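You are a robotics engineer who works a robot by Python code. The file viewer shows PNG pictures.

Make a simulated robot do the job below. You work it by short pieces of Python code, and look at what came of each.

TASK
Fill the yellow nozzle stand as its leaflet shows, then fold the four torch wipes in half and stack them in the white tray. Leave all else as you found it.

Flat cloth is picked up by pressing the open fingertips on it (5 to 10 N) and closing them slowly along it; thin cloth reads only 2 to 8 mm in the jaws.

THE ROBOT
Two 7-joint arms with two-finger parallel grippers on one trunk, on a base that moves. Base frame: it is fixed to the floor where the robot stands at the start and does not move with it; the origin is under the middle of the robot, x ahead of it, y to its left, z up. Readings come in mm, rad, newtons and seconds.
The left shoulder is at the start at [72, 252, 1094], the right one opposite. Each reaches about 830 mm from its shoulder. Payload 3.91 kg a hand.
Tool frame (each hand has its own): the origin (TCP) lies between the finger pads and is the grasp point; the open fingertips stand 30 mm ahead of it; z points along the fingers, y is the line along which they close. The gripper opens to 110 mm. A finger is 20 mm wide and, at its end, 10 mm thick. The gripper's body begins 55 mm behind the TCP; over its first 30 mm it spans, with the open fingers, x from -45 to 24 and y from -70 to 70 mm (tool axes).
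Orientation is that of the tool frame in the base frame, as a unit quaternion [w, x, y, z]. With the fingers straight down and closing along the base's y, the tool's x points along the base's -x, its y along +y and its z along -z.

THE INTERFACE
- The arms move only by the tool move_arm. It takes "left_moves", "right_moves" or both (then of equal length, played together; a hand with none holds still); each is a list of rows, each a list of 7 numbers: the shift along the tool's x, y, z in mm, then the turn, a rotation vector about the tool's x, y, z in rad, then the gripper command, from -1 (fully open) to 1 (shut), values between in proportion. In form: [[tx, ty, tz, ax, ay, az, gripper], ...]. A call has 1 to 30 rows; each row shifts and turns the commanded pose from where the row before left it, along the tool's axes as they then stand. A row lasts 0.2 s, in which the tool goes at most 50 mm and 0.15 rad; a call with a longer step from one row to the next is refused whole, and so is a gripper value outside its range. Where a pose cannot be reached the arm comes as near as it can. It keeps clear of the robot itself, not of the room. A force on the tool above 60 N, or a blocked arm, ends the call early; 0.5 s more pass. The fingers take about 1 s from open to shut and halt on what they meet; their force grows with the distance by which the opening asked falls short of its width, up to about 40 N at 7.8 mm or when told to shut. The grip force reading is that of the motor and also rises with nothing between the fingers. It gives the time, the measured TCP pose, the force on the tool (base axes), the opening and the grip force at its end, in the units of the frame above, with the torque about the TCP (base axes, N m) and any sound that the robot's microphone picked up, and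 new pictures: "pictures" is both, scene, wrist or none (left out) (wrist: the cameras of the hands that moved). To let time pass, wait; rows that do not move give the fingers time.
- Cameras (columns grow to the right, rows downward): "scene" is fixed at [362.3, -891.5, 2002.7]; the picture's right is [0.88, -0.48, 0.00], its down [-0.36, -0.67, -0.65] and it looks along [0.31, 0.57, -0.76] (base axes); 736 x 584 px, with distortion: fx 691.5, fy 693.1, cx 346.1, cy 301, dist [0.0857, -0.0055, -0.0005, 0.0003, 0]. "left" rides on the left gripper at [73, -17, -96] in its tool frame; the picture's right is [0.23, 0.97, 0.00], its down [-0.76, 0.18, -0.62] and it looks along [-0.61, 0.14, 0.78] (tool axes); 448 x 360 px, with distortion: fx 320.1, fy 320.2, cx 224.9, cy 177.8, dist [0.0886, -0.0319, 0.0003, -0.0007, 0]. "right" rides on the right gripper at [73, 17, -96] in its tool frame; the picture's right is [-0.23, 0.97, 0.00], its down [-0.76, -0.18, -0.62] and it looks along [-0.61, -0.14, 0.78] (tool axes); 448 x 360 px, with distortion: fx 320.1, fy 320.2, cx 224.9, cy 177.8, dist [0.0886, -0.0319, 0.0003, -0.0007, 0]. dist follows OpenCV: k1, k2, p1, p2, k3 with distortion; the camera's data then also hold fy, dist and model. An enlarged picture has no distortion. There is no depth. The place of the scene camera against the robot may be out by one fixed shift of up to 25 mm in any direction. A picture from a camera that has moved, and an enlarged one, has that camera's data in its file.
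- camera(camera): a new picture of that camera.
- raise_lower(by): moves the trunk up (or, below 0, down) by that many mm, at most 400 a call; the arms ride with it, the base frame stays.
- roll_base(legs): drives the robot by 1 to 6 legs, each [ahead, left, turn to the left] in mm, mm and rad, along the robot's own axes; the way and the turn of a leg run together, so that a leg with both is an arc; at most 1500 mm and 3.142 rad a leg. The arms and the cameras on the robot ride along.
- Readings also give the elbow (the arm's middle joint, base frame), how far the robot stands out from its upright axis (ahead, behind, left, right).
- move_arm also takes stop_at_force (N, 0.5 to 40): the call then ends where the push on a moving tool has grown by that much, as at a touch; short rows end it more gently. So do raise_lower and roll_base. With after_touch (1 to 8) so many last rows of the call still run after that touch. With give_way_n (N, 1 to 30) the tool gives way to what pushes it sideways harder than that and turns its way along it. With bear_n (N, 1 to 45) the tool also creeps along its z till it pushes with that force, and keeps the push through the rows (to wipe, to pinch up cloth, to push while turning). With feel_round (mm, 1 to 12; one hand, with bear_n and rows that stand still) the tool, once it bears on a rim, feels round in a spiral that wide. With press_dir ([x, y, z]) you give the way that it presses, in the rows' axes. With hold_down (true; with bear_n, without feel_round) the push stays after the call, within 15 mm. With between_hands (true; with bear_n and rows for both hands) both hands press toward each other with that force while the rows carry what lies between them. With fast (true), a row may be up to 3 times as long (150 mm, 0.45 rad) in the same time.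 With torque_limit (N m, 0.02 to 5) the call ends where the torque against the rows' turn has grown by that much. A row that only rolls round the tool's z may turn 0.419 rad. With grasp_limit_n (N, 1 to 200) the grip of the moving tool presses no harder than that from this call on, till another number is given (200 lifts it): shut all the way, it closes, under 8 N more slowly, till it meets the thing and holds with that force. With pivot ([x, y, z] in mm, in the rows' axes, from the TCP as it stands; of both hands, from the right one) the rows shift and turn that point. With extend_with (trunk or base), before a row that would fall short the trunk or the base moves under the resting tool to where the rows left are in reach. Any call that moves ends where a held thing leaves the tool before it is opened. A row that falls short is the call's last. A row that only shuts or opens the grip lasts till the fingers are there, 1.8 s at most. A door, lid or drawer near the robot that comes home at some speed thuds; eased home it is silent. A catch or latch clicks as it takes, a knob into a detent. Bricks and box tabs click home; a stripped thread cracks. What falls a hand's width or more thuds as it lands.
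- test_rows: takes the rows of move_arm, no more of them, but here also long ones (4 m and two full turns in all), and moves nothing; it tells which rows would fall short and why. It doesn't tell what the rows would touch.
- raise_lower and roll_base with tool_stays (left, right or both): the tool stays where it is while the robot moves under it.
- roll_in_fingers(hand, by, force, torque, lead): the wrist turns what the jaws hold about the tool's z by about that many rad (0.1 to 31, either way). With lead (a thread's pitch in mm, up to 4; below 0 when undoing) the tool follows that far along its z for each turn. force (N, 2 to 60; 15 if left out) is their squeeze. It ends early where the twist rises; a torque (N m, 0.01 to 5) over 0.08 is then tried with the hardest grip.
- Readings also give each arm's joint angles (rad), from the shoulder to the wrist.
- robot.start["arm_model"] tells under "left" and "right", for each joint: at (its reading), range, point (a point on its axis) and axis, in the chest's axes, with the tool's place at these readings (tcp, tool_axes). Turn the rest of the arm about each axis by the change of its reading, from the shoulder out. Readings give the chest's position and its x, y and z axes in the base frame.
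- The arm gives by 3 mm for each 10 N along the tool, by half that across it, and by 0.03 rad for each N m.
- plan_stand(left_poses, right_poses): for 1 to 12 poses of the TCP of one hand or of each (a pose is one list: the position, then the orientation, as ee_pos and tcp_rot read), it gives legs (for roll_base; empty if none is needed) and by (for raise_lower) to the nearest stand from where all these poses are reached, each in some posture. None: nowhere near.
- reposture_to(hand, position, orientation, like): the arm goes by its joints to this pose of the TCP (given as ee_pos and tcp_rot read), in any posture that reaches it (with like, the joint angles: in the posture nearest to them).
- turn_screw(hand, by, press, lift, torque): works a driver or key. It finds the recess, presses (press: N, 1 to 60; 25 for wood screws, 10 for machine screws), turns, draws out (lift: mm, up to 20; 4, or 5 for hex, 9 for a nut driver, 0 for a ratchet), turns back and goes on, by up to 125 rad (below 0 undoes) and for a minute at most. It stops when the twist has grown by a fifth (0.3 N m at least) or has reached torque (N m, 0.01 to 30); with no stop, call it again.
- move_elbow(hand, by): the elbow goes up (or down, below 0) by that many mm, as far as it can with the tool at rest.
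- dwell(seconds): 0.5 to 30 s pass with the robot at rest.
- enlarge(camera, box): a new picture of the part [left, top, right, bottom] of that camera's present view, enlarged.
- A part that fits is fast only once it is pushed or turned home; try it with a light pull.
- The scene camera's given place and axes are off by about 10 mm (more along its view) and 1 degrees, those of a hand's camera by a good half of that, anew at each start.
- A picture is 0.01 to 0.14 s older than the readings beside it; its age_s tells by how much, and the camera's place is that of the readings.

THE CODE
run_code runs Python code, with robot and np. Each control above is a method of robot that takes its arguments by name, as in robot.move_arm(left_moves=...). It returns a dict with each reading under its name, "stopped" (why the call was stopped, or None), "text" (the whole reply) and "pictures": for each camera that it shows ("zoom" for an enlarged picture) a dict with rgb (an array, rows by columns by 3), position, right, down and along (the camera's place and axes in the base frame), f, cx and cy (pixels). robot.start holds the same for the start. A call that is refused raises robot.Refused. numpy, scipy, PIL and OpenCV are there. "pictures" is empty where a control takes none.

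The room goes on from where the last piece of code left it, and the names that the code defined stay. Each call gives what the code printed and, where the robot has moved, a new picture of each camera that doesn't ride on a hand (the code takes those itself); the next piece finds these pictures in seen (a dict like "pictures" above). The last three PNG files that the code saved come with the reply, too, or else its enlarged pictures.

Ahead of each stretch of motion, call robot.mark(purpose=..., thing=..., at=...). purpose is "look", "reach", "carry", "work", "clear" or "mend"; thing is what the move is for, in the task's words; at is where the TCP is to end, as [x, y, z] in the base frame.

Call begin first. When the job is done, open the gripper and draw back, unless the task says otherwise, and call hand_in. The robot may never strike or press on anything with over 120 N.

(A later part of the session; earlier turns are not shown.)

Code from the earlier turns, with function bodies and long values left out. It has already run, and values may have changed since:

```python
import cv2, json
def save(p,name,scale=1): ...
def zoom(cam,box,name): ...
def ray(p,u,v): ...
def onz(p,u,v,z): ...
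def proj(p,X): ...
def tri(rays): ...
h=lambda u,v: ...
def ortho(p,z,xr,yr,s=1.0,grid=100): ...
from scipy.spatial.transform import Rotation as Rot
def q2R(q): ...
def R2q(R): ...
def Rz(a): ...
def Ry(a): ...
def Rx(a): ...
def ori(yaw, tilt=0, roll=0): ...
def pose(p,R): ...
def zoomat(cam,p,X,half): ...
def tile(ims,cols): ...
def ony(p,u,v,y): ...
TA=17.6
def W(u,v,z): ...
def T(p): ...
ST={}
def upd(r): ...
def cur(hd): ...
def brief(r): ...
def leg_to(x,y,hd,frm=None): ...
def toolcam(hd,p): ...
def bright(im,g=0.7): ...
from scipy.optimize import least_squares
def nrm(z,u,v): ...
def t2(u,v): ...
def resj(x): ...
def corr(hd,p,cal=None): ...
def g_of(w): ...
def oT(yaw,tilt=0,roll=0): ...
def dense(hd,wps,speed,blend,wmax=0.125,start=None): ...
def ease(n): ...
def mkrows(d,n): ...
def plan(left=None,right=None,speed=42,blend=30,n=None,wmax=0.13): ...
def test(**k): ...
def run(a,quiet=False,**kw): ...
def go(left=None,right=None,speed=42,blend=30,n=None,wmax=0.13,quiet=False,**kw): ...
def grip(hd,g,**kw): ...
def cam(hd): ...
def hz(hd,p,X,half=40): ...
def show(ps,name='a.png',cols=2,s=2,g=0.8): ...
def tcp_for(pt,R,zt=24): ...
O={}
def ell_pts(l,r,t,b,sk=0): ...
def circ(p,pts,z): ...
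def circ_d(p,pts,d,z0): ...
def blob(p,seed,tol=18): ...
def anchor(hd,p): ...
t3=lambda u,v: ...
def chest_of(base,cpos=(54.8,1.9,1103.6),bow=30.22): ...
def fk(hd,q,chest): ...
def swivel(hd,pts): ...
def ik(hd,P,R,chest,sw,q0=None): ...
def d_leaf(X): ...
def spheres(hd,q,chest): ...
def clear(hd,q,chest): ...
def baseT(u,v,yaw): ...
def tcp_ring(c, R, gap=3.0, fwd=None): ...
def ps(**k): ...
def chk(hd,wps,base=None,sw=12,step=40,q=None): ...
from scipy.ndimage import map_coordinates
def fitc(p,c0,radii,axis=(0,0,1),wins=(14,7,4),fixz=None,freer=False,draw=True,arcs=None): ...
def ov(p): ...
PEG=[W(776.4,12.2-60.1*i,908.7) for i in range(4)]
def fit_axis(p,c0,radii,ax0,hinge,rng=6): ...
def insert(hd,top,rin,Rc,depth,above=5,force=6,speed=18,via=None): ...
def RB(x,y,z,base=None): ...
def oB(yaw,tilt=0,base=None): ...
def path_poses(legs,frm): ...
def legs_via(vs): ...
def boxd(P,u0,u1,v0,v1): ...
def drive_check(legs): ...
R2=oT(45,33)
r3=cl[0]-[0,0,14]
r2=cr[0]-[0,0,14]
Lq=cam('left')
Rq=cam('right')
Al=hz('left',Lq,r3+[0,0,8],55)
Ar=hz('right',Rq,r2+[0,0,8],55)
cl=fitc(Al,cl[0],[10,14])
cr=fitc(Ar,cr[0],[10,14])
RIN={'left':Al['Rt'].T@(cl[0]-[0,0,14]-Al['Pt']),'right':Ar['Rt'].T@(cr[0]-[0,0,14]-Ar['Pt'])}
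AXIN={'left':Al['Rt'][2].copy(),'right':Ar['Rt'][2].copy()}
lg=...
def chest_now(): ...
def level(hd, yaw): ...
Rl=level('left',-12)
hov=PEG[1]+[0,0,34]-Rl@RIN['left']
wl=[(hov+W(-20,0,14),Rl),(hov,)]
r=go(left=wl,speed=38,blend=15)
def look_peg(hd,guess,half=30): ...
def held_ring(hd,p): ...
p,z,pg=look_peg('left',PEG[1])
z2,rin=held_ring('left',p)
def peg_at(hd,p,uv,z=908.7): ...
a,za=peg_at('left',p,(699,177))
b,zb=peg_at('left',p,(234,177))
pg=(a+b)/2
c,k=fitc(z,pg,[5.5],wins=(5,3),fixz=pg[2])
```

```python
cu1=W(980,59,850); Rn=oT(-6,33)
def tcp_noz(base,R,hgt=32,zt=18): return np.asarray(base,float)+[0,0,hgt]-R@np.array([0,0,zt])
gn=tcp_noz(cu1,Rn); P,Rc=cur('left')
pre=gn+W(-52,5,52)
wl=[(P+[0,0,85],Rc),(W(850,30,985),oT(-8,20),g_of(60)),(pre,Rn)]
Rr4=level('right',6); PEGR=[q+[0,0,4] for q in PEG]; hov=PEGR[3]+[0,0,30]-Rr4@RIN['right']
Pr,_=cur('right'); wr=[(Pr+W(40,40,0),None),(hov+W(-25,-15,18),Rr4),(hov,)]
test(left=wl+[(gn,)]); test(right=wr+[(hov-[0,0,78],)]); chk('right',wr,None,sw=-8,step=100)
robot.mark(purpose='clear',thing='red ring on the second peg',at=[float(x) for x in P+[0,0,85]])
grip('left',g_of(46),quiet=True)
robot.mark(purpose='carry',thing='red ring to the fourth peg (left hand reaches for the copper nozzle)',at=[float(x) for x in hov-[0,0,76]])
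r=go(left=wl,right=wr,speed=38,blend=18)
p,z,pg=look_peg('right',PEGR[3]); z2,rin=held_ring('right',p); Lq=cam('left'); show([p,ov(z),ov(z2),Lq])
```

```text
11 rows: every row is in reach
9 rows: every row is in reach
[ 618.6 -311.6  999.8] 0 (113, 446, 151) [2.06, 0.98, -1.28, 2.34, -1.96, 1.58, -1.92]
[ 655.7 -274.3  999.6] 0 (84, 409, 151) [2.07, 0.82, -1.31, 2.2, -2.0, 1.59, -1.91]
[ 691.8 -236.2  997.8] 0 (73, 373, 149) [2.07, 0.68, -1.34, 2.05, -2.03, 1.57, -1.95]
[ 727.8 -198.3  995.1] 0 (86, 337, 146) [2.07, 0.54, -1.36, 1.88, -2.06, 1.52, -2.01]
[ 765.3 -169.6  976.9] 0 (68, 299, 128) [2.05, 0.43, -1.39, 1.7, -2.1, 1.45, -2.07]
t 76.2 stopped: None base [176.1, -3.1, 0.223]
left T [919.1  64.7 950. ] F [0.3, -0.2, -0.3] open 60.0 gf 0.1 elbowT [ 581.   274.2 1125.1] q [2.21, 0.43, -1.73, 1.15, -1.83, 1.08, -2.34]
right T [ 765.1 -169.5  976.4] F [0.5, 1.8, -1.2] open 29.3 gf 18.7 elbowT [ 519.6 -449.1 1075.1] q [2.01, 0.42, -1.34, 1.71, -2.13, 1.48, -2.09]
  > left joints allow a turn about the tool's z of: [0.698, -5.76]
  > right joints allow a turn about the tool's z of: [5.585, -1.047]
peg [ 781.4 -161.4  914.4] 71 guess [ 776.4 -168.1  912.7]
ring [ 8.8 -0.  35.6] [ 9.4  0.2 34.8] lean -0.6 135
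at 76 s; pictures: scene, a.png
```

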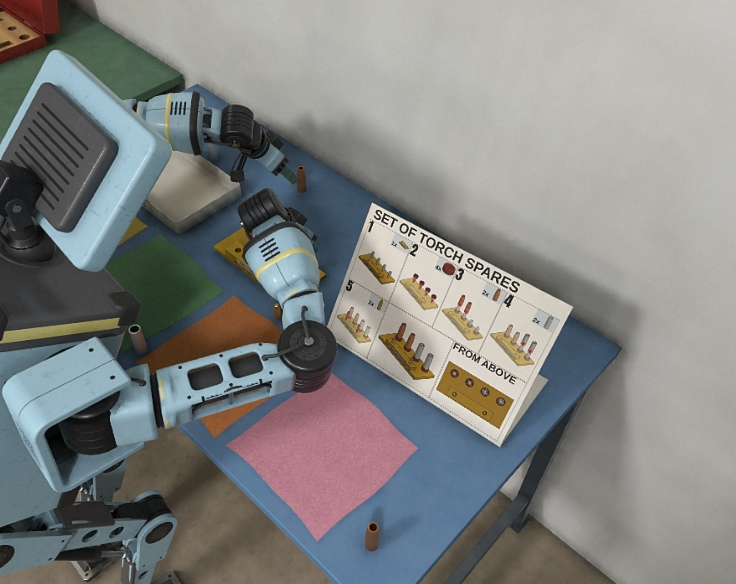

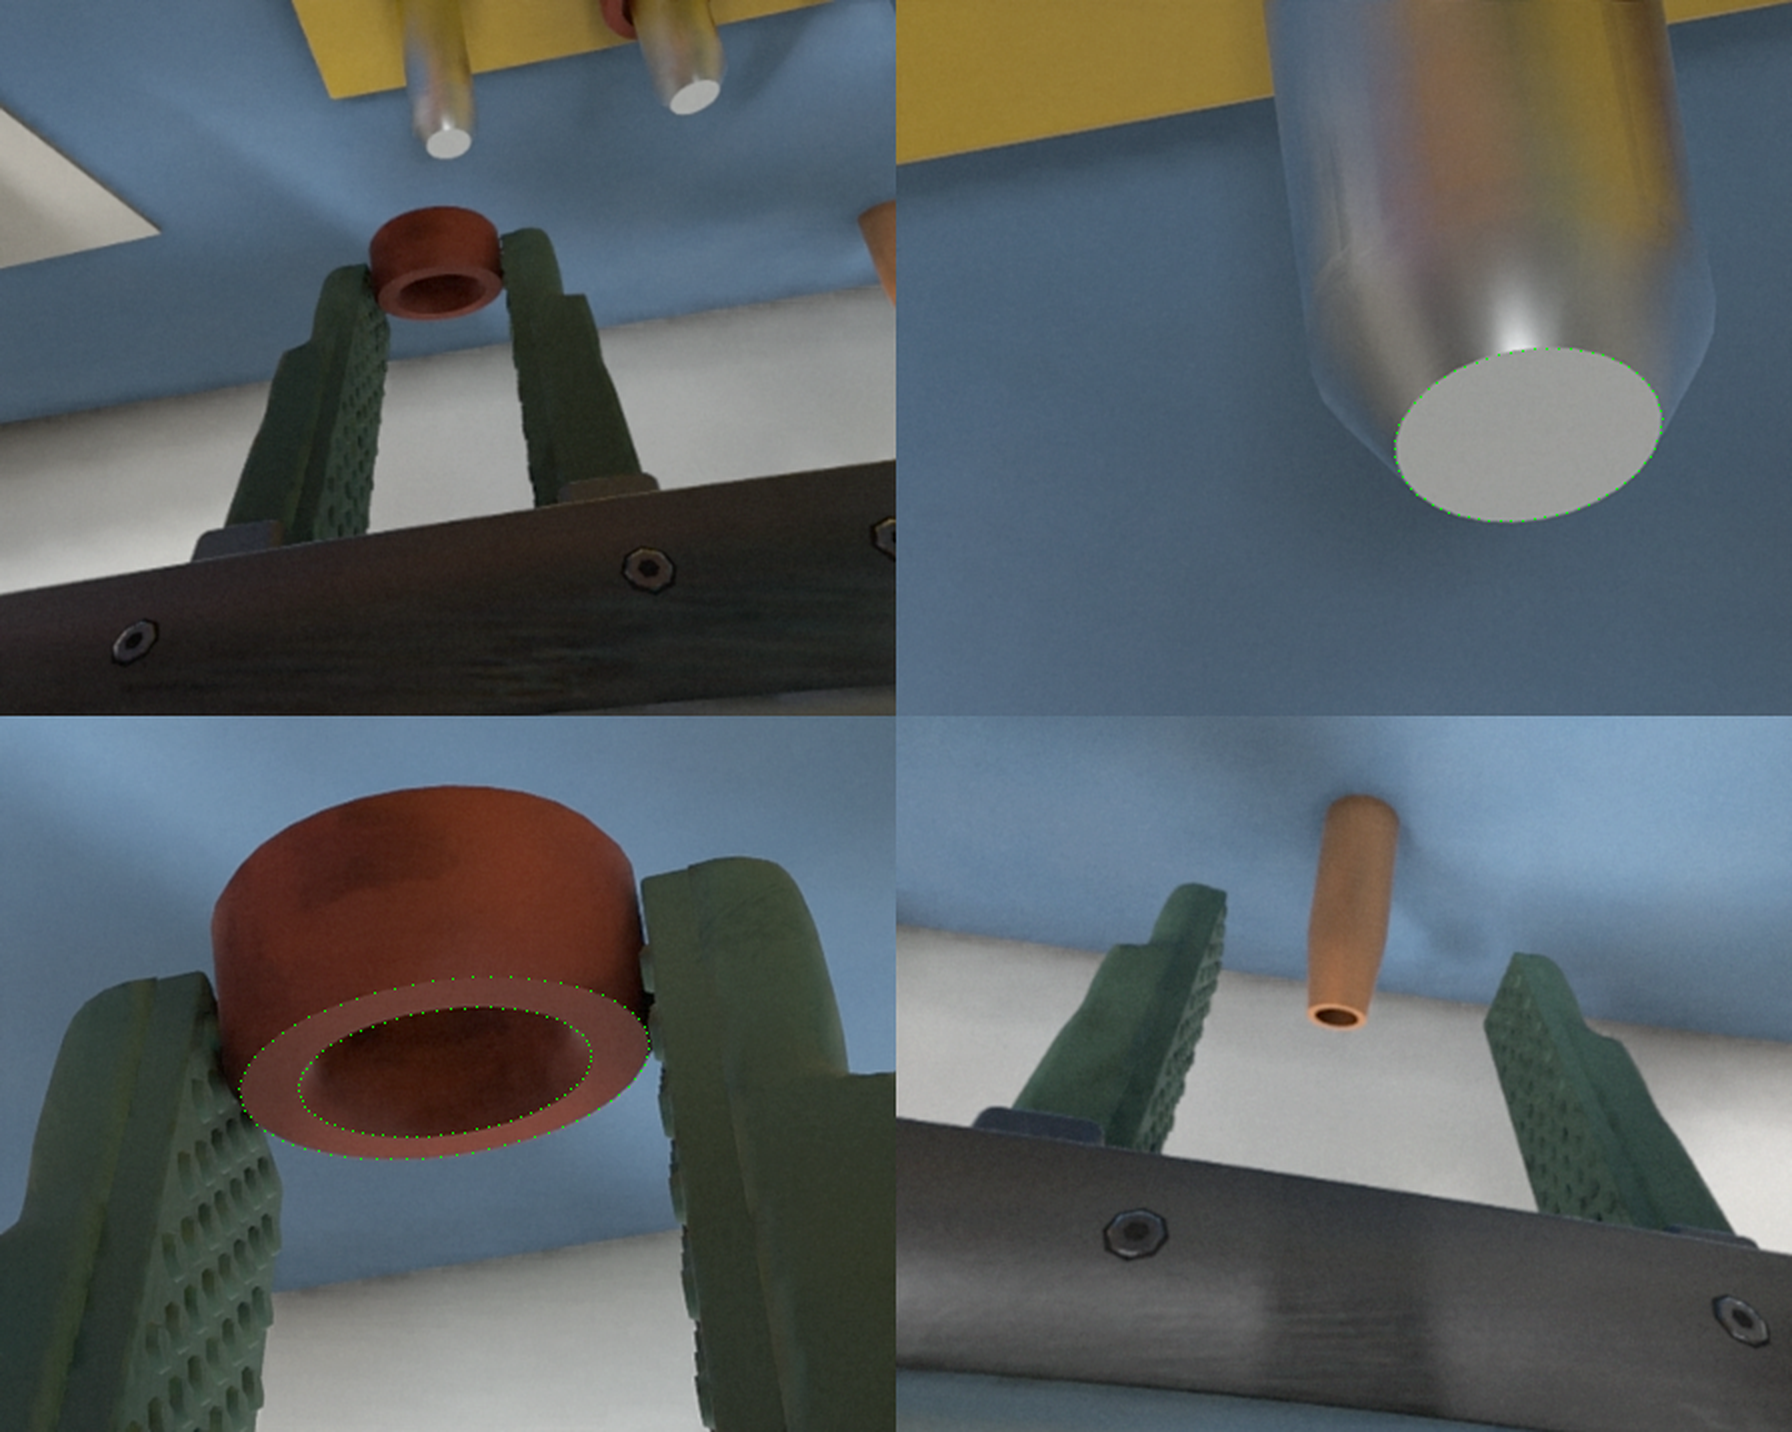

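```python
anchor('right',p); RIN['right']=rin; pg4R=pg.copy()
Rq=insert('right',pg,rin,p['Rt'],46,via=pg+[0,0,15]-p['Rt']@rin)
Lq=cam('left'); zt=hz('left',Lq,onz(Lq,*h(1337-896,1016-716),918),30); zb=hz('left',Lq,onz(Lq,*h(1360-896,810-716),852),30)
show([Rq,hz('right',Rq,Rq['Pt']+Rq['Rt']@rin+[0,0,15],70),zt,zb])
```

```text
off at mouth [ 0.1 -0.4  5.1]
t 79.6 stopped: None base [176.1, -3.0, 0.223]
left T [918.9  64.7 949.1] F [0.3, -0.1, -0.4] open 60.0 gf 0.2 elbowT [ 581.   274.2 1125.1] q [2.21, 0.43, -1.74, 1.15, -1.83, 1.08, -2.34]
right T [ 769.1 -162.4  902.4] F [1.3, 1.9, 2.1] open 29.3 gf 18.4 elbowT [ 516.9 -444.3 1038. ] q [1.91, 0.41, -1.42, 1.68, -2.25, 1.37, -2.05]
  > right joints allow a turn about the tool's z of: [5.585, -1.047]
ended at [  0.5   0.2 -46.6] wanted -46
at 80 s; pictures: scene, a.png
```

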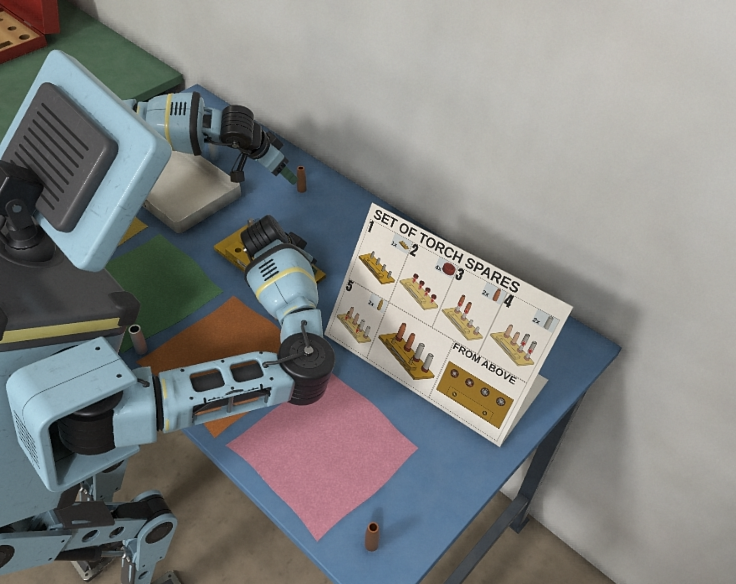

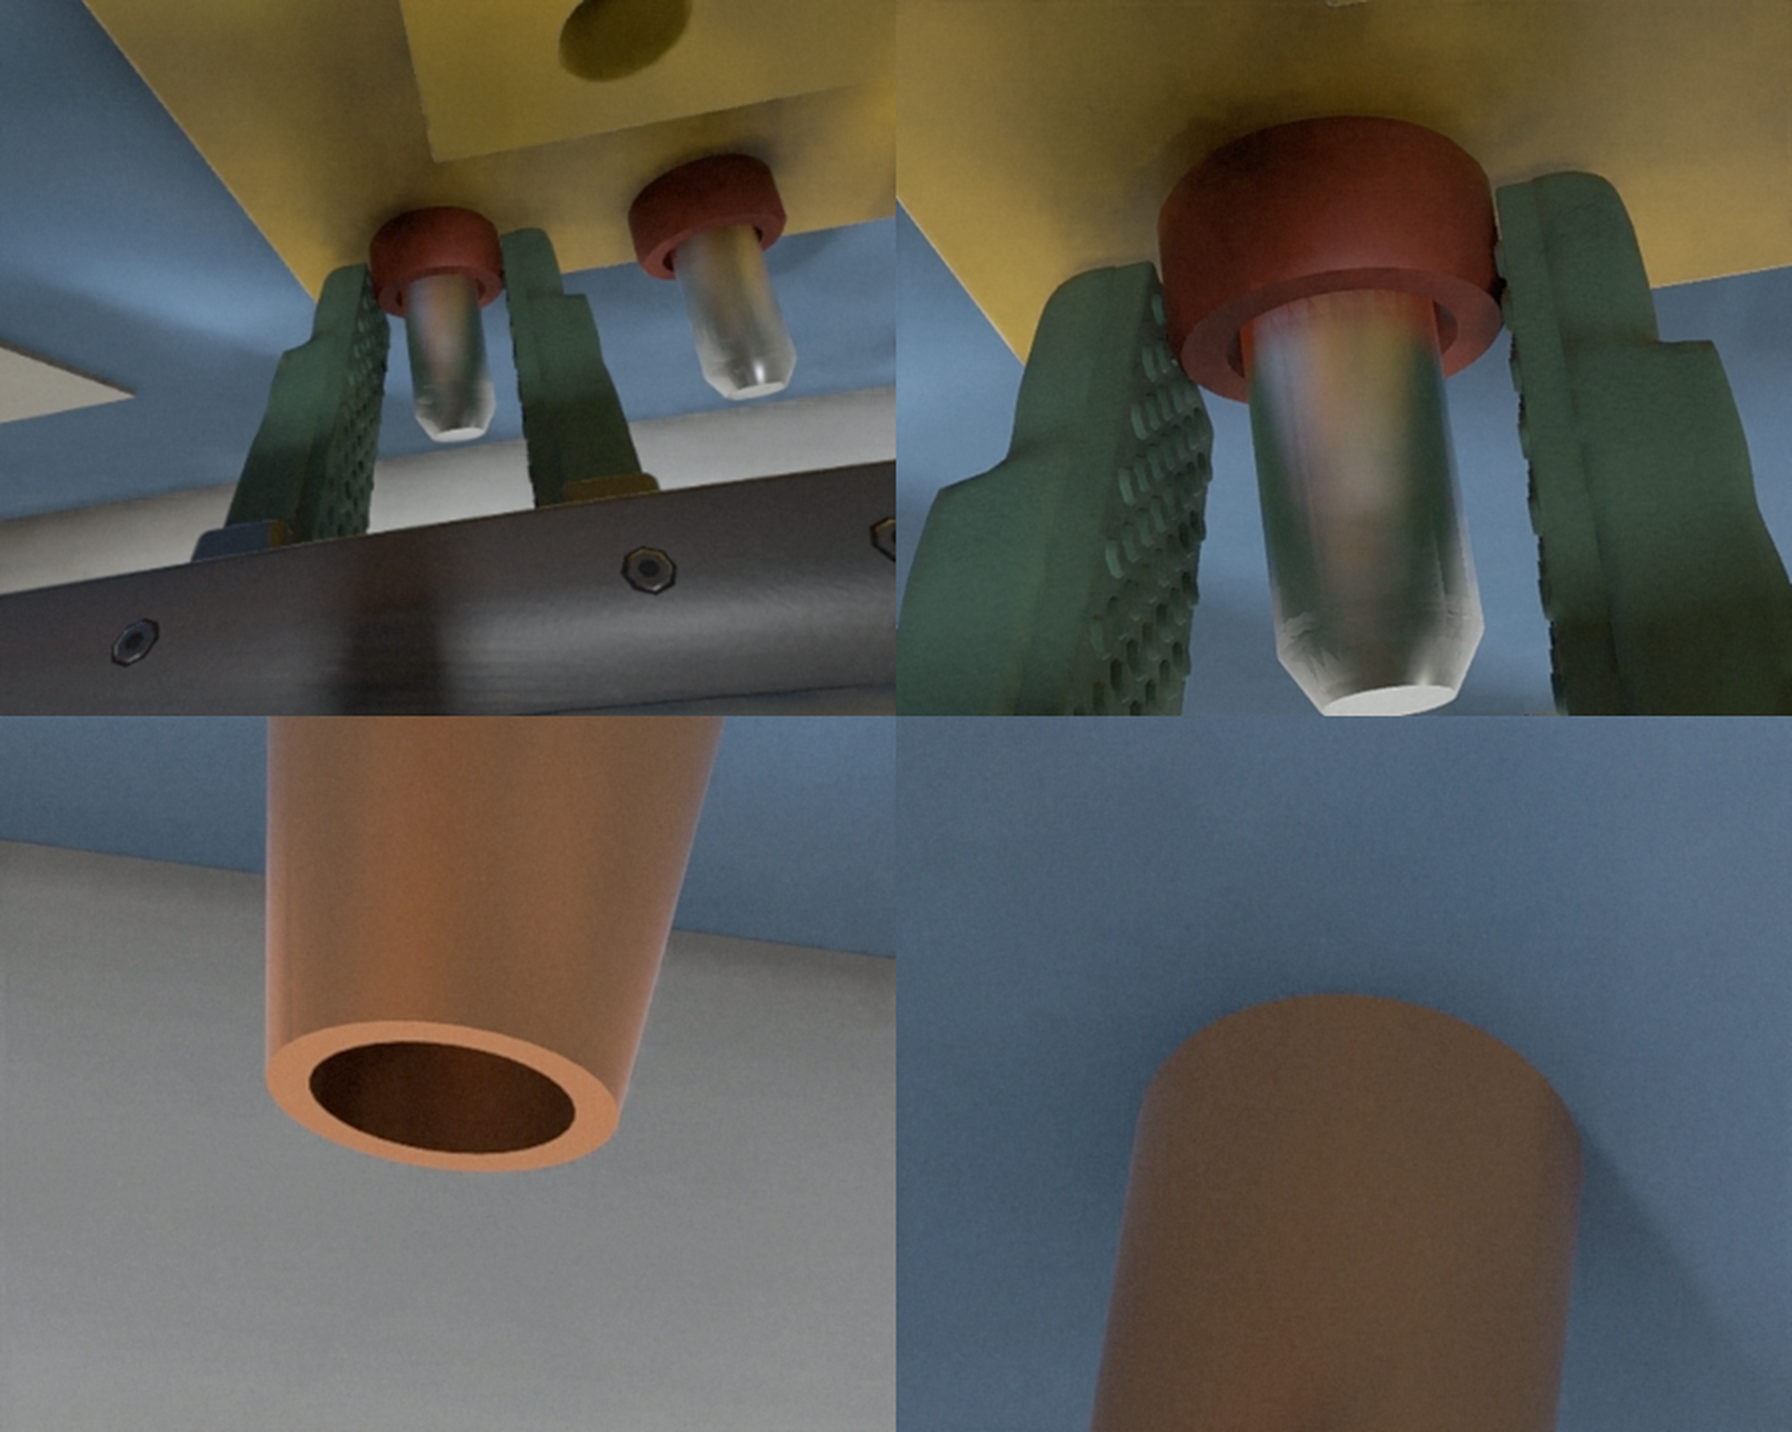

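```python
np.set_printoptions(precision=2,suppress=True)
Hh=hz('right',Rq,onz(Rq,*h(625,35),885),30)
X0=circ_d(zt,ell_pts(267,619,1020-716,1172-716,0.25),18,918); print(T(X0))
for zz in(914,917,920):
    X=onz(zt,*proj(zt,X0)[0],zz); c,rr,k=fitc(zt,X,[6.8,9.0],fixz=zz,freer=True,wins=(10,5,3)); 
    e=[np.linalg.norm(onz(zb,*h(u-896,v-716),850)[:2]-c[:2]) for u,v in((1352,994),(1160,1066),(1560,1098))]
    print(T(c),rr,k,np.round(e,2))
print(T(tri(O['cu1top']+[ray(zt,*proj(zt,X0)[0])])[0]))
np.set_printoptions(precision=1,suppress=True)
```

```text
[989.54  58.38 914.26]
[990.13  58.33 914.  ] [6.74 8.96] 143 [20.81 17.58 18.38]
[983.3   58.27 917.  ] [6.48 8.62] 144 [14.01 13.   13.11]
[976.47  58.21 920.  ] [6.22 8.27] 143 [ 7.26 11.05  9.96]
[970.61  57.96 922.34]
at 80 s; pictures: 226_zoom.png
```

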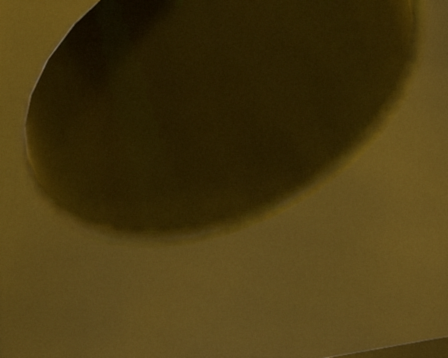

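```python
CU=[6.4,8.5]; c,k=fitc(zt,onz(zt,*proj(zt,X0)[0],918),CU); cu1=c-[0,0,68]; print(T(c),k); anchor('left',zt)
gn=tcp_noz(cu1,Rn); Pl,_=cur('left'); Pr,Rr=cur('right')
cu2=W(441,-679,854); Rm=oT(-35,15); gm=tcp_noz(cu2,Rm); prem=gm+Rz(TA-35)@[-22,0,66]
wl=[(gn+W(-22,2,18),Rn,g_of(52)),(gn,)]
wr=[(Pr+W(-14,0,78),Rr),(W(560,-430,1010),oT(-15,20),g_of(60)),(prem+[0,0,15],Rm),(prem,)]
test(left=wl,right=wr+[(gm,)]); chk('right',wr,None,sw=-8,step=80)
robot.mark(purpose='clear',thing='red ring on the fourth peg',at=[float(x) for x in wr[0][0]])
grip('right',g_of(46),quiet=True)
robot.mark(purpose='reach',thing='the two copper nozzles',at=[float(x) for x in gm])
r=go(left=wl,right=wr,speed=44,blend=18)
Lq=cam('left'); Rq=cam('right'); zl=hz('left',Lq,cu1+[0,0,30],85); zr=hz('right',Rq,cu2+[0,0,66],40); show([Lq,Rq,zl,zr])
```

```text
[981.   58.3 918. ] 143
20 rows: every row is in reach
[ 769.7 -162.7  902.4] 0 (55, 295, 54) [1.93, 0.41, -1.46, 1.68, -2.23, 1.35, -2.03]
[ 719.8 -211.7  985.8] 0 (75, 345, 138) [2.06, 0.57, -1.36, 1.9, -2.04, 1.54, -1.97]
[ 637.4 -324.3  998.3] 0 (98, 428, 152) [2.09, 0.94, -1.31, 2.18, -1.85, 1.64, -1.91]
[ 555.8 -437.6 1008.5] 0 (184, 509, 163) [2.19, 1.35, -1.33, 2.32, -1.65, 1.66, -2.01]
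[ 483.5 -557.   996.1] 0 (250, 573, 152) [2.06, 1.76, -1.24, 2.29, -1.6, 1.6, -2.25]
[ 419.2 -663.7  969.4] 0 (308, 627, 125) [2.17, 2.0, -1.42, 2.12, -1.64, 1.56, -2.51]
t 84.3 stopped: None base [176.1, -3.0, 0.223]
left T [971.4  59.  897.4] F [0.2, -0.2, -0.4] open 50.9 gf 0.0 elbowT [ 592.7  207.5 1085. ] q [2.08, 0.23, -1.7, 0.71, -1.78, 0.95, -2.58]
right T [ 420.8 -665.5  967.5] F [0.0, 0.6, -0.2] open 59.3 gf 0.1 elbowT [  74.8 -614.4 1118.1] q [1.96, 2.01, -1.31, 2.11, -1.6, 1.45, -2.51]
  > left joints allow a turn about the tool's z of: [0.349, -5.585]
  > right joints allow a turn about the tool's z of: [5.411, -0.349]
at 84 s; pictures: scene, a.png
```

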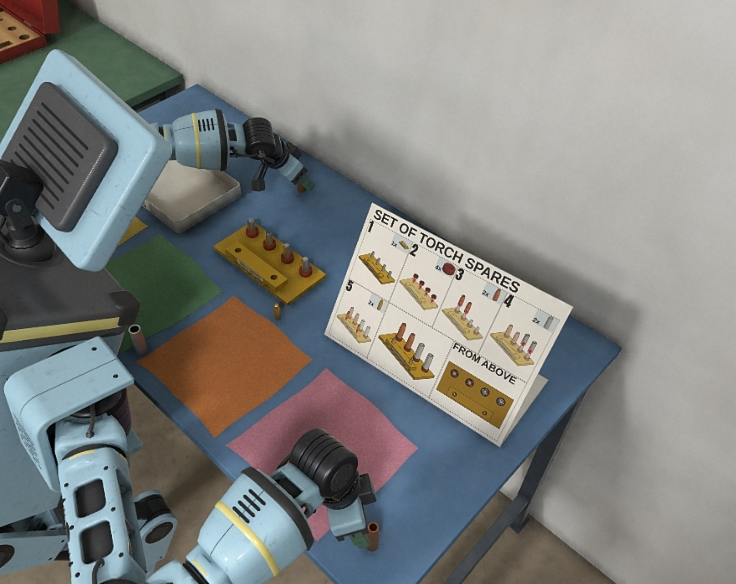

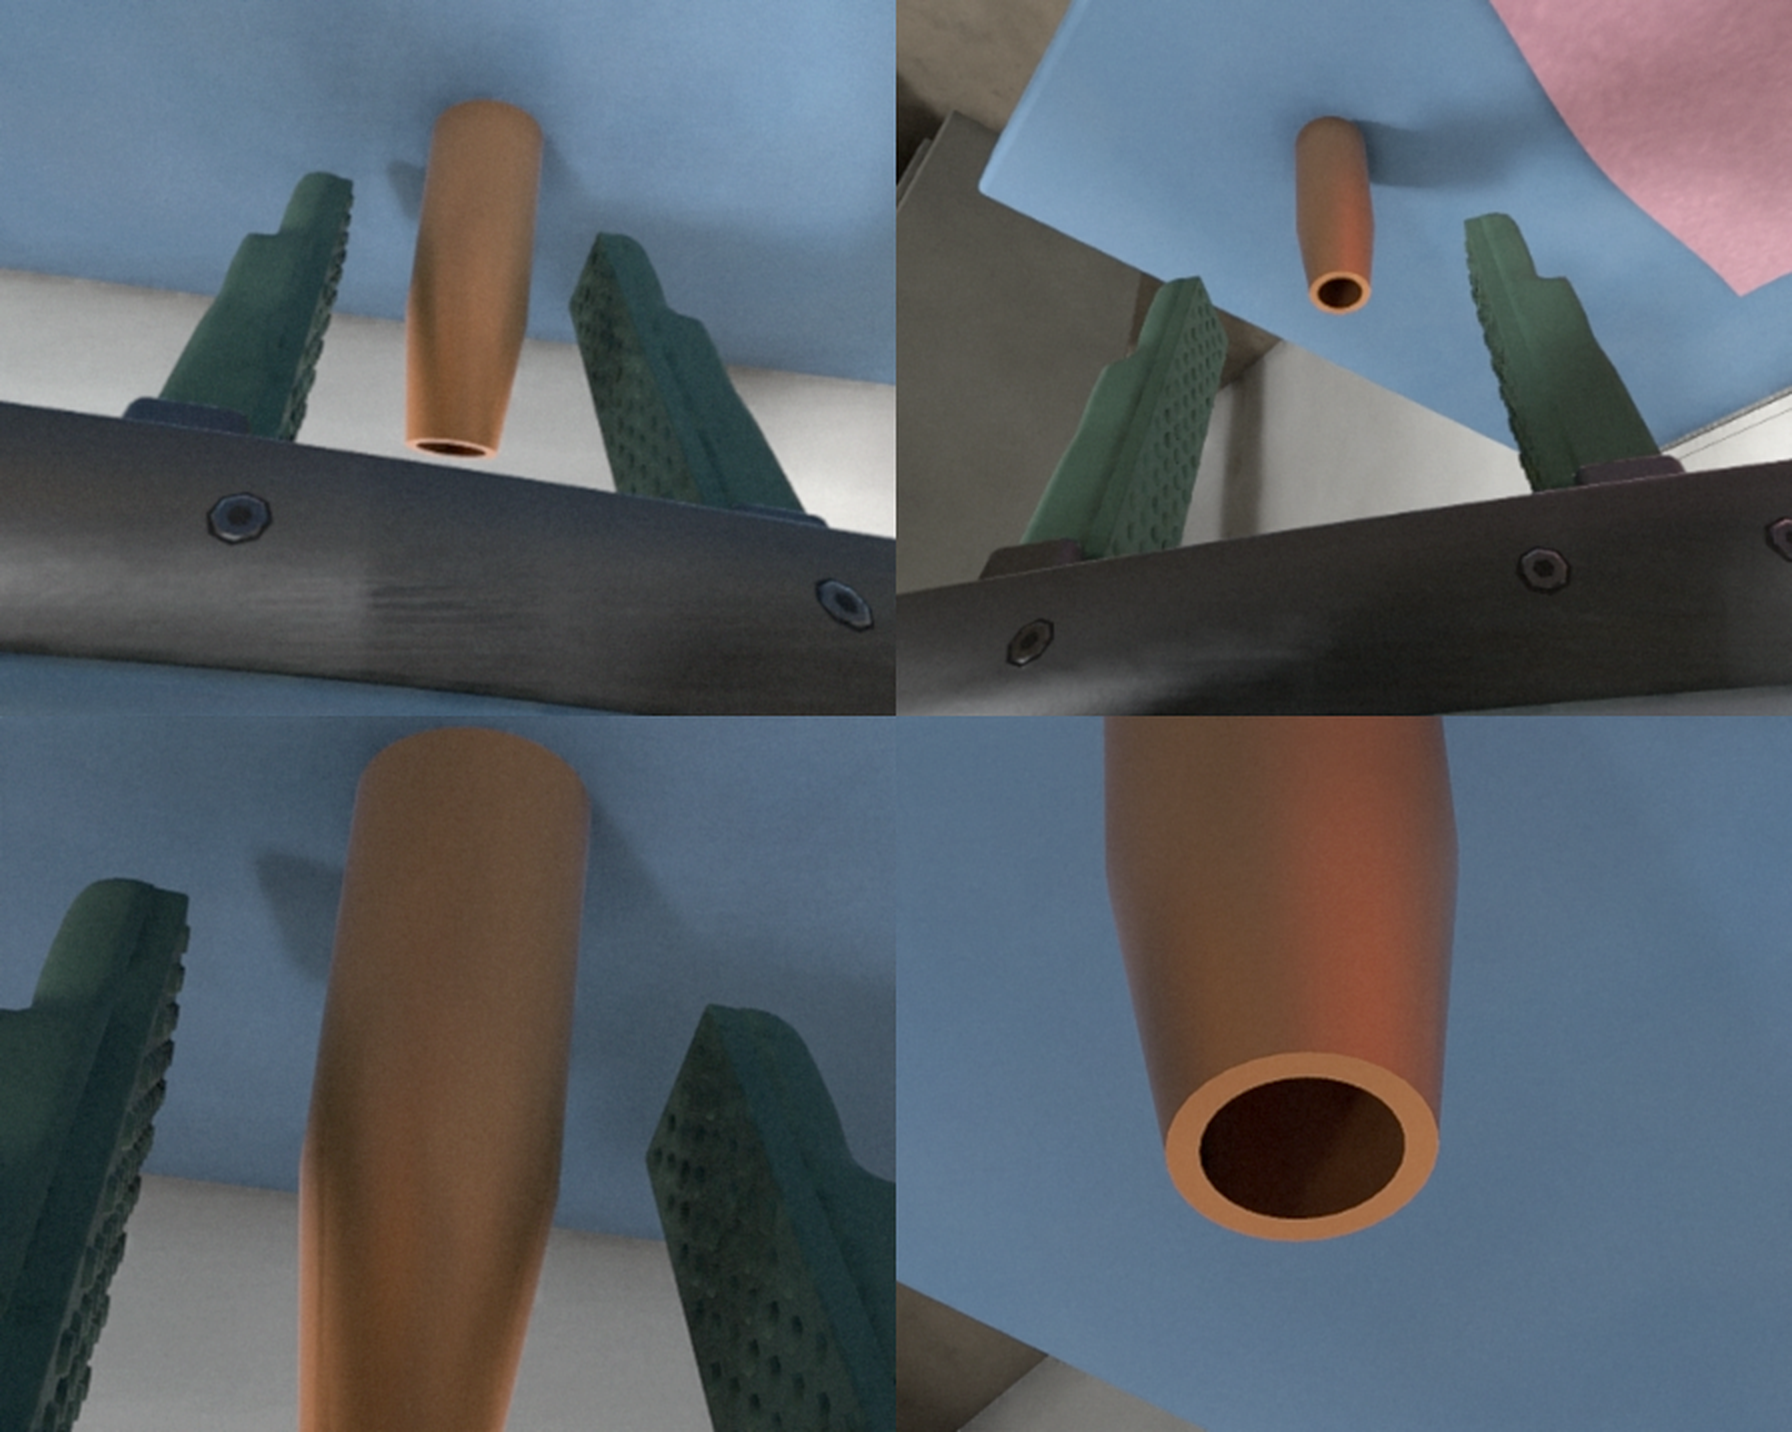

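```python
np.set_printoptions(precision=2,suppress=True)
ztl=hz('left',Lq,cu1+[0,0,68],32); c2,k=fitc(ztl,onz(ztl,*proj(ztl,cu1+[0,0,68])[0],918),CU); print(T(c2),k,T(cu1))
ur=lambda p,X:(np.asarray(p['position']),(X-p['position'])/np.linalg.norm(X-p['position']))
print('tri',T(tri([ur(ztl,c2),ur(zt,cu1+[0,0,68])])[0]))
cr,k=fitc(zr,circ_d(zr,ell_pts(1166-896,1439-896,1051-716,1242-716,-0.08),17,920),CU); print(T(cr),k)
print('base edge',[np.linalg.norm(onz(Rq,*h(1331-896,116),cr[2]-hh)[:2]-cr[:2]) for hh in(66,68,70)])
np.set_printoptions(precision=1,suppress=True); show([ov(ztl),ov(zr)])
```

```text
[981.45  57.65 917.8 ] 134 [981.02  58.25 850.  ]
tri [981.96  57.97 917.65]
[ 443.84 -685.82  919.51] 144
base edge [np.float64(12.227132705278693), np.float64(10.961378244360816), np.float64(9.699238845494792)]
at 84 s; pictures: a.png
```

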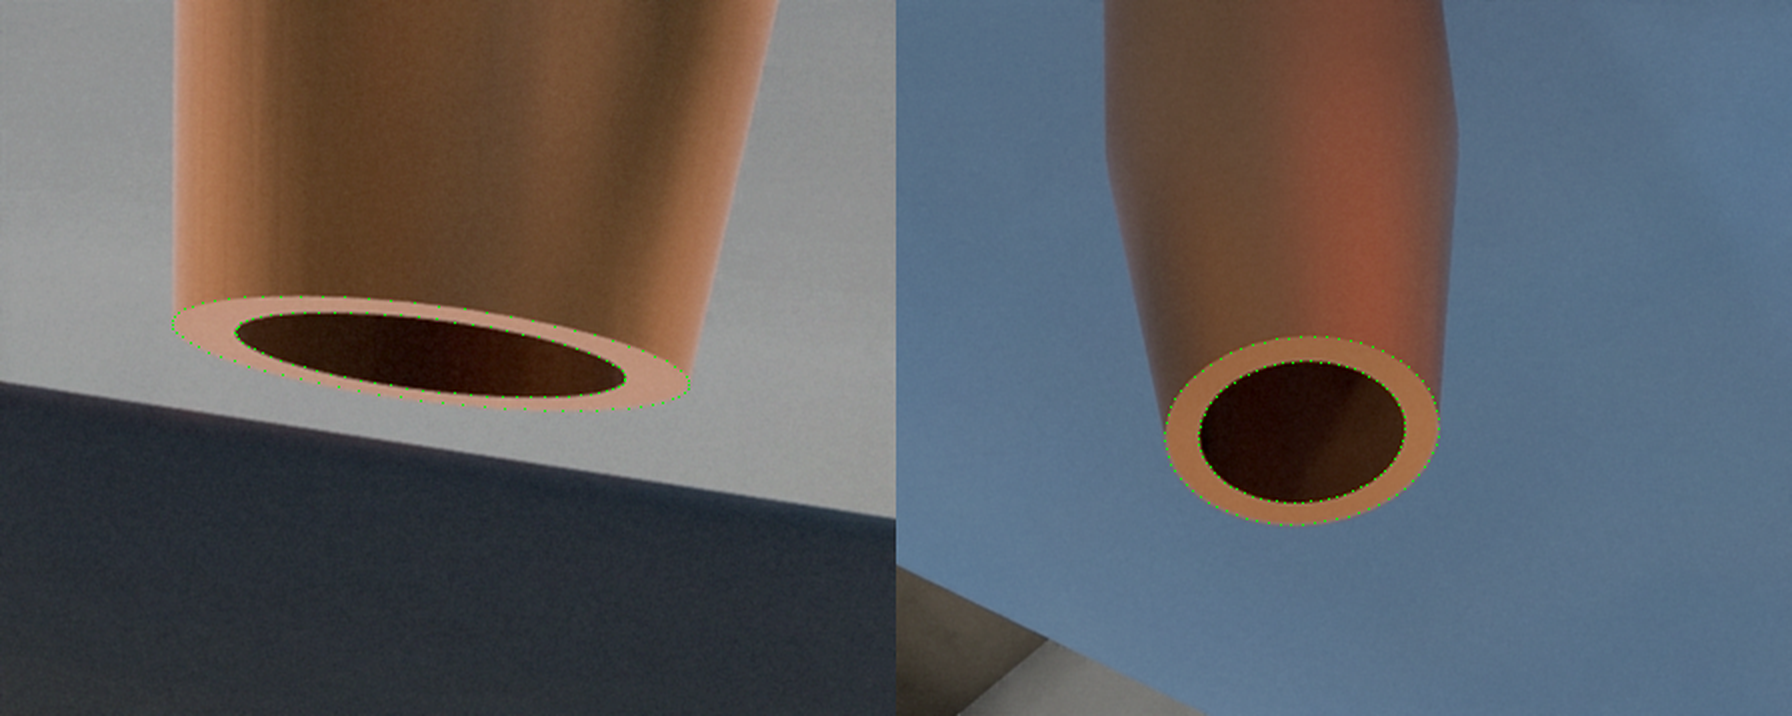

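```python
NH=67.5
anchor('right',zr); cu2=cr-[0,0,NH]; gm=tcp_noz(cu2,Rm,hgt=33,zt=18)
r=go(right=[(gm+Rz(TA-35)@[-4,0,28],Rm,g_of(46)),(gm,)],speed=24,blend=10)
Rq=cam('right'); zr=hz('right',Rq,cu2+[0,0,NH],34); cr,k=fitc(zr,cu2+[0,0,NH],CU); print(zr['Rt'].T@(cr-[0,0,NH-33]-zr['Pt']),k)
def foot(p,c0,rad,wins=(14,6,3)):
    # near half of a vertical cylinder's foot; height fixed
    im=cv2.GaussianBlur(np.ascontiguousarray(p['rgb']).astype('float32'),(0,0),1.0); d=np.asarray(p['position'])-c0; a0=np.arctan2(d[1],d[0]); th=a0+np.linspace(-1.35,1.35,40)
    U=np.c_[np.cos(th),np.sin(th),0*th]; Tn=np.c_[-np.sin(th),np.cos(th),0*th]; x=np.r_[c0[:2],rad]
    f=lambda x:np.r_[x[:2],c0[2]]+x[2]*U
    for w in wins:
        uv=proj(p,f(x)); t=proj(p,f(x)+.1*Tn)-uv; t/=np.linalg.norm(t,axis=1)[:,None]; n=np.c_[-t[:,1],t[:,0]]; s=np.arange(-w,w+.01,.25); Q=uv[:,None]+s[None,:,None]*n[:,None]
        V=np.stack([map_coordinates(im[...,k],[Q[...,1],Q[...,0]],order=1,mode='nearest') for k in range(3)],-1); G=np.linalg.norm(V[:,4:]-V[:,:-4],axis=2); E=uv+s[2:-2][G.argmax(1)][:,None]*n
        sol=least_squares(lambda y:np.r_[((proj(p,f(y))-E)*n).sum(1),(y[2]-rad)*3],x,loss='soft_l1'); x=sol.x
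    o=p.setdefault('ov',np.ascontiguousarray(p['rgb']).copy())
    for u,v in proj(p,f(x)):
        if 0<=u<o.shape[1]-1 and 0<=v<o.shape[0]-1: o[int(round(v)),int(round(u))]=(0,255,0)
    return np.r_[x[:2],c0[2]],round(x[2],2),int((np.abs(sol.fun[:-1])<1).sum())
if abs((zr['Rt'].T@(cr-zr['Pt']))[1])<2.5:
    r=run({'left_moves':[[0,0,0,0,0,0,1]],'right_moves':[[0,0,0,0,0,0,1]]},grasp_limit_n=20)
    ims=[]
    for hd,top in(('left',c2),('right',cr)):
        p=cam(hd); z1=hz(hd,p,top,34); t,k=fitc(z1,top,CU); z2=hz(hd,p,t-[0,0,NH],40); b,rr,k2=foot(z2,t-[0,0,NH],12)
        print(hd,T(t),k,T(b),rr,k2); anchor(hd,p); RIN[hd]=p['Rt'].T@(t-[0,0,NH]-p['Pt']); AXIN[hd]=p['Rt'][2].copy(); print(RIN[hd]); ims+=[ov(z1),ov(z2)]
    show(ims)
```

```text
t 85.7 stopped: None base [176.1, -3.0, 0.223]
left T [971.3  59.2 897.7] F [0.1, -0.2, -0.4] open 50.9 gf 0.0 elbowT [ 592.7  207.5 1085. ] q [2.08, 0.23, -1.7, 0.71, -1.78, 0.95, -2.58]
right T [ 439.9 -682.6  902.2] F [0.1, 0.7, 0.2] open 46.4 gf 0.0 elbowT [  93.9 -622.7 1119. ] q [1.88, 1.96, -1.46, 2.03, -1.7, 1.24, -2.5]
  > right joints allow a turn about the tool's z of: [5.411, -0.349]
[ 0.4 -0.2 18.3] 134
t 87.2 stopped: None base [176.1, -3.0, 0.223]
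left T [971.2  59.  897.9] F [0.5, -0.2, -0.1] open 23.2 gf 17.6 elbowT [ 592.9  205.3 1085.9] q [2.08, 0.22, -1.71, 0.7, -1.78, 0.96, -2.58]
right T [ 439.8 -682.8  902. ] F [0.1, 0.6, 0.2] open 23.2 gf 18.9 elbowT [  93.9 -622.7 1119. ] q [1.88, 1.96, -1.46, 2.03, -1.7, 1.24, -2.5]
  > left joints allow a turn about the tool's z of: [0.349, -5.585]
  > right joints allow a turn about the tool's z of: [5.411, -0.349]
left [981.3  57.3 917.9] 128 [981.1  57.7 850.4] 11.9 39
[18.1 -0.7 44.9]
right [ 443.6 -685.4  918.7] 128 [ 444.4 -685.7  851.2] 11.87 38
[ 9. -0. 50.]
at 87 s; pictures: scene, a.png
```

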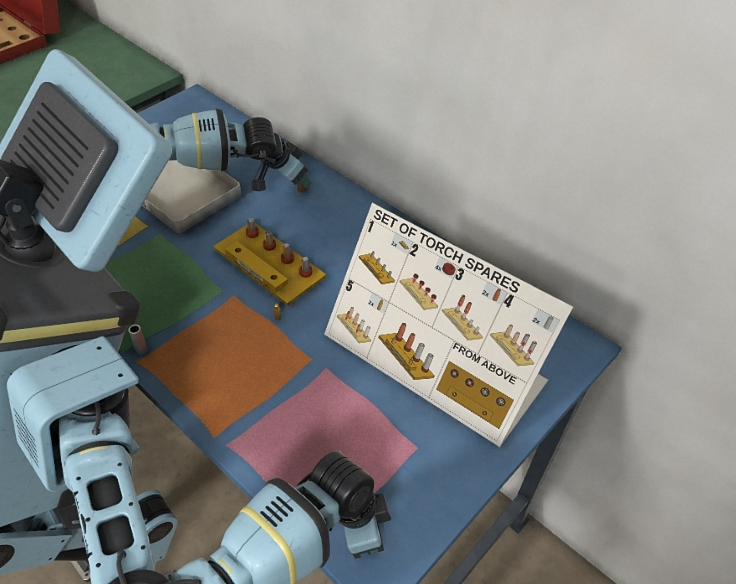

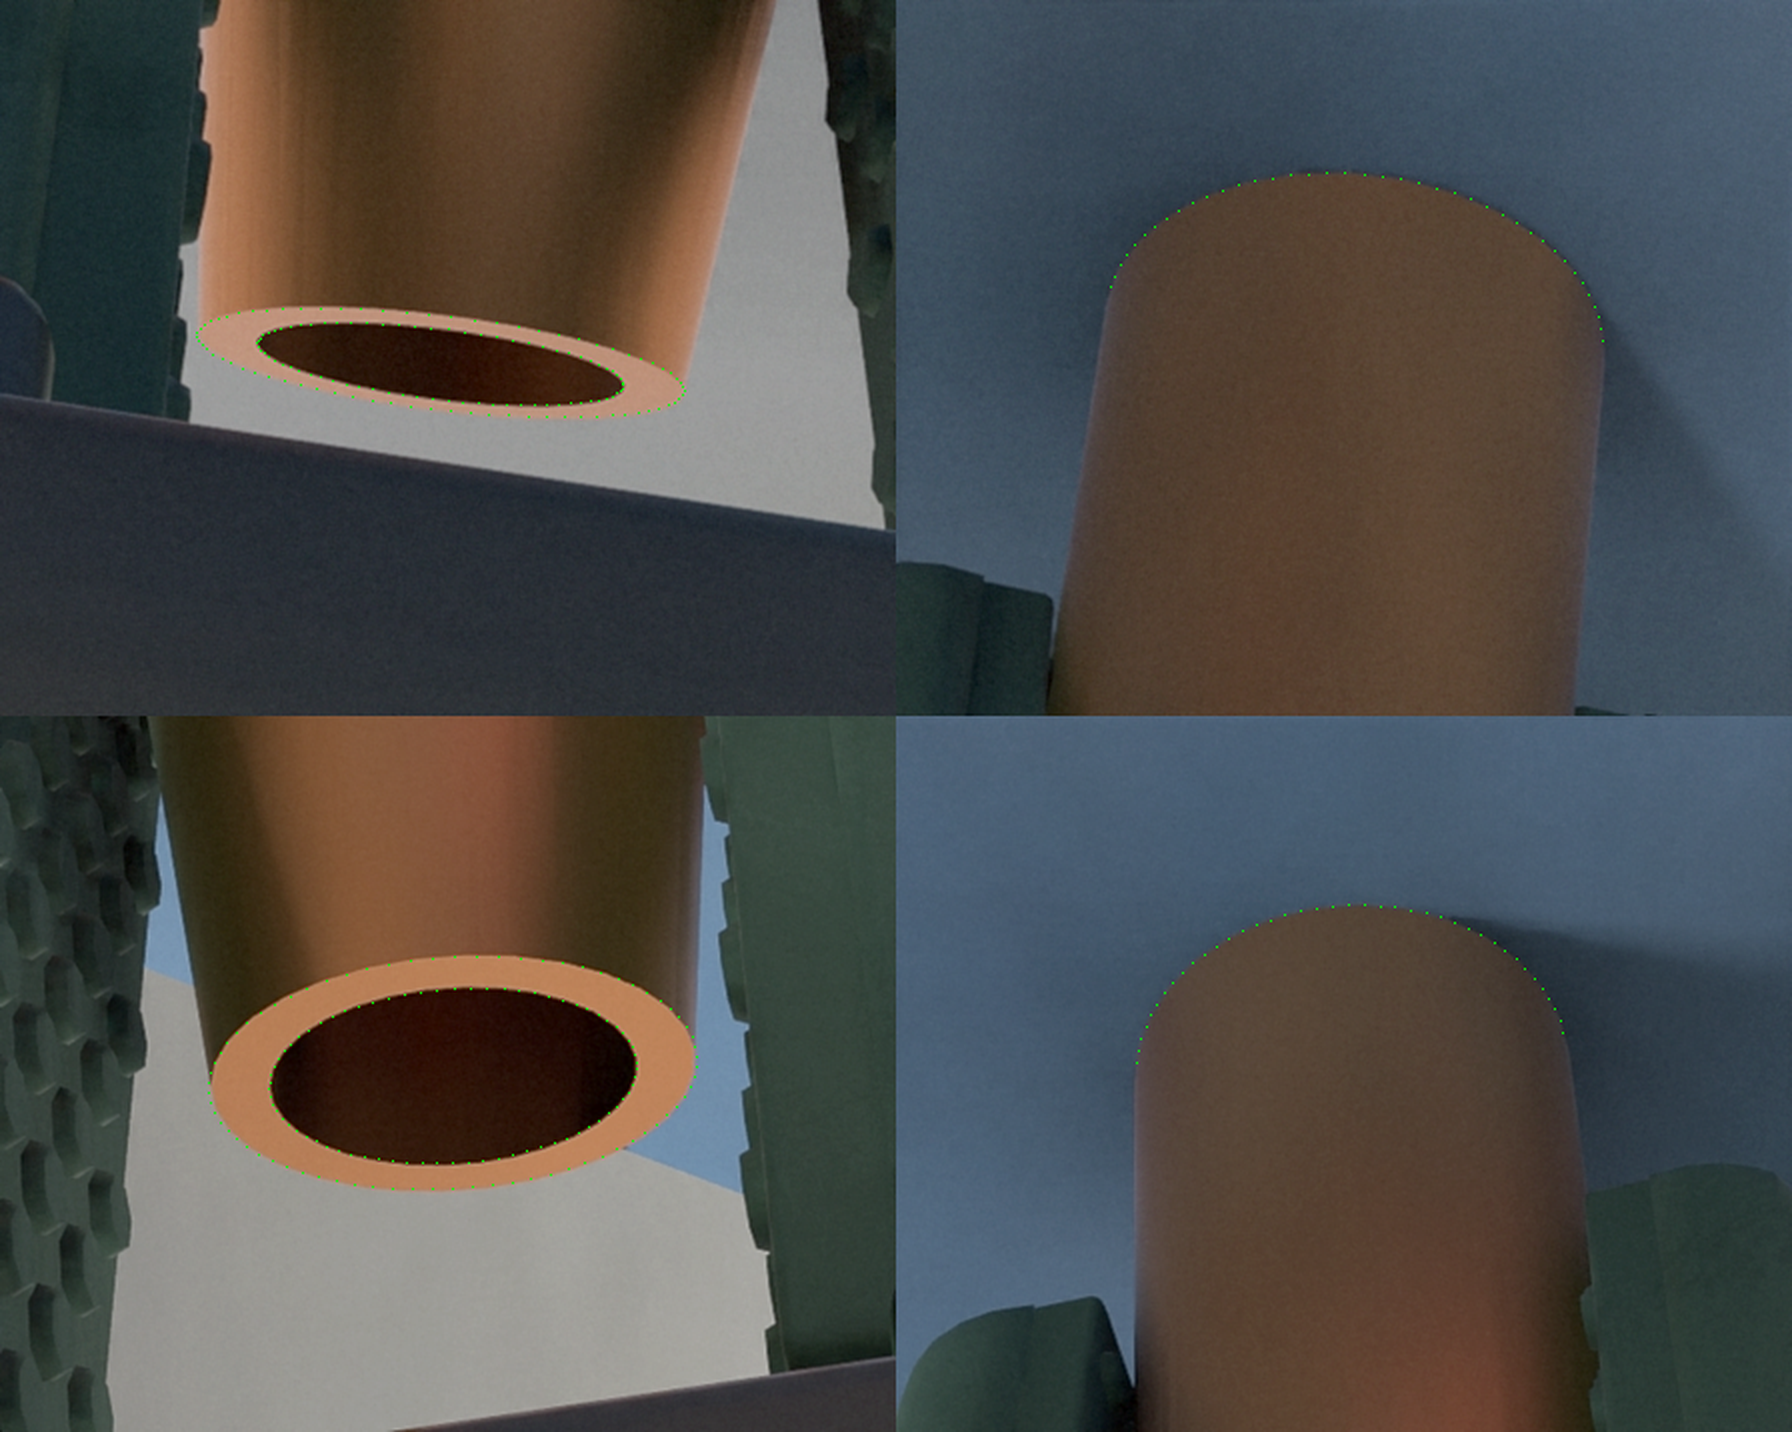

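```python
RIN['left'][1]+=0.25
Pl,Rl=cur('left'); Pr,Rr=cur('right')
Rl1=level('left',-8); hov=PEG[0]+[0,0,18]-Rl1@RIN['left']; Rr2=level('right',0)
wl=[(Pl+W(-14,0,70),Rl),(hov+W(45,10,22),Rl1),(hov+[0,0,8],),(hov,)]
wr=[(Pr+[0,0,90],Rr),(W(660,-290,1010),Rr2)]
test(left=wl+[(hov-[0,0,52],)],right=wr)
robot.mark(purpose='carry',thing='copper nozzles to the first two pegs',at=[float(x) for x in hov-[0,0,50]])
r=go(left=wl,right=wr,speed=42,blend=20)
def held_noz(hd,p,rad,Hh,fr=12):
    top=p['Pt']+p['Rt']@(RIN[hd]+Hh*AXIN[hd]); z1=hz(hd,p,top,36); t,k=fitc(z1,top,rad); b0=t-Hh*(p['Rt']@AXIN[hd]); z2=hz(hd,p,b0,40); b,rr,k2=foot(z2,b0,fr)
    print('top',p['Rt'].T@(t-p['Pt']),k,'was',RIN[hd]+Hh*AXIN[hd],'foot',p['Rt'].T@(b-p['Pt']),rr,k2,'was',RIN[hd]); return z1,z2,p['Rt'].T@(b-p['Pt'])
p,z,pg=look_peg('left',PEG[0]); z1,z2,rin=held_noz('left',p,CU,NH); show([p,ov(z),ov(z1),ov(z2)])
```

```text
15 rows: every row is in reach
t 90.7 stopped: None base [176.1, -3.0, 0.223]
left T [766.   14.8 974.1] F [0.5, -0.2, -1.0] open 23.2 gf 17.7 elbowT [ 559.7  318.8 1164.8] q [2.36, 0.57, -1.78, 1.84, -1.94, 1.25, -1.83]
right T [ 660.  -290.6 1011.1] F [-0.1, 0.7, -1.0] open 23.2 gf 18.1 elbowT [ 458.7 -542.1 1097. ] q [2.07, 0.76, -1.22, 1.96, -1.71, 1.76, -2.07]
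  > left joints allow a turn about the tool's z of: [1.222, -5.585]
  > right joints allow a turn about the tool's z of: [5.061, -0.873]
peg [777.1  10.8 909.3] 71 guess [776.4  12.2 908.7]
top [-18.8  -0.2 -11.6] 129 was [-18.7  -0.1 -11.7] foot [18.4 -0.1 44.8] 11.89 40 was [18.1 -0.4 44.9]
at 91 s; pictures: scene, a.png
```

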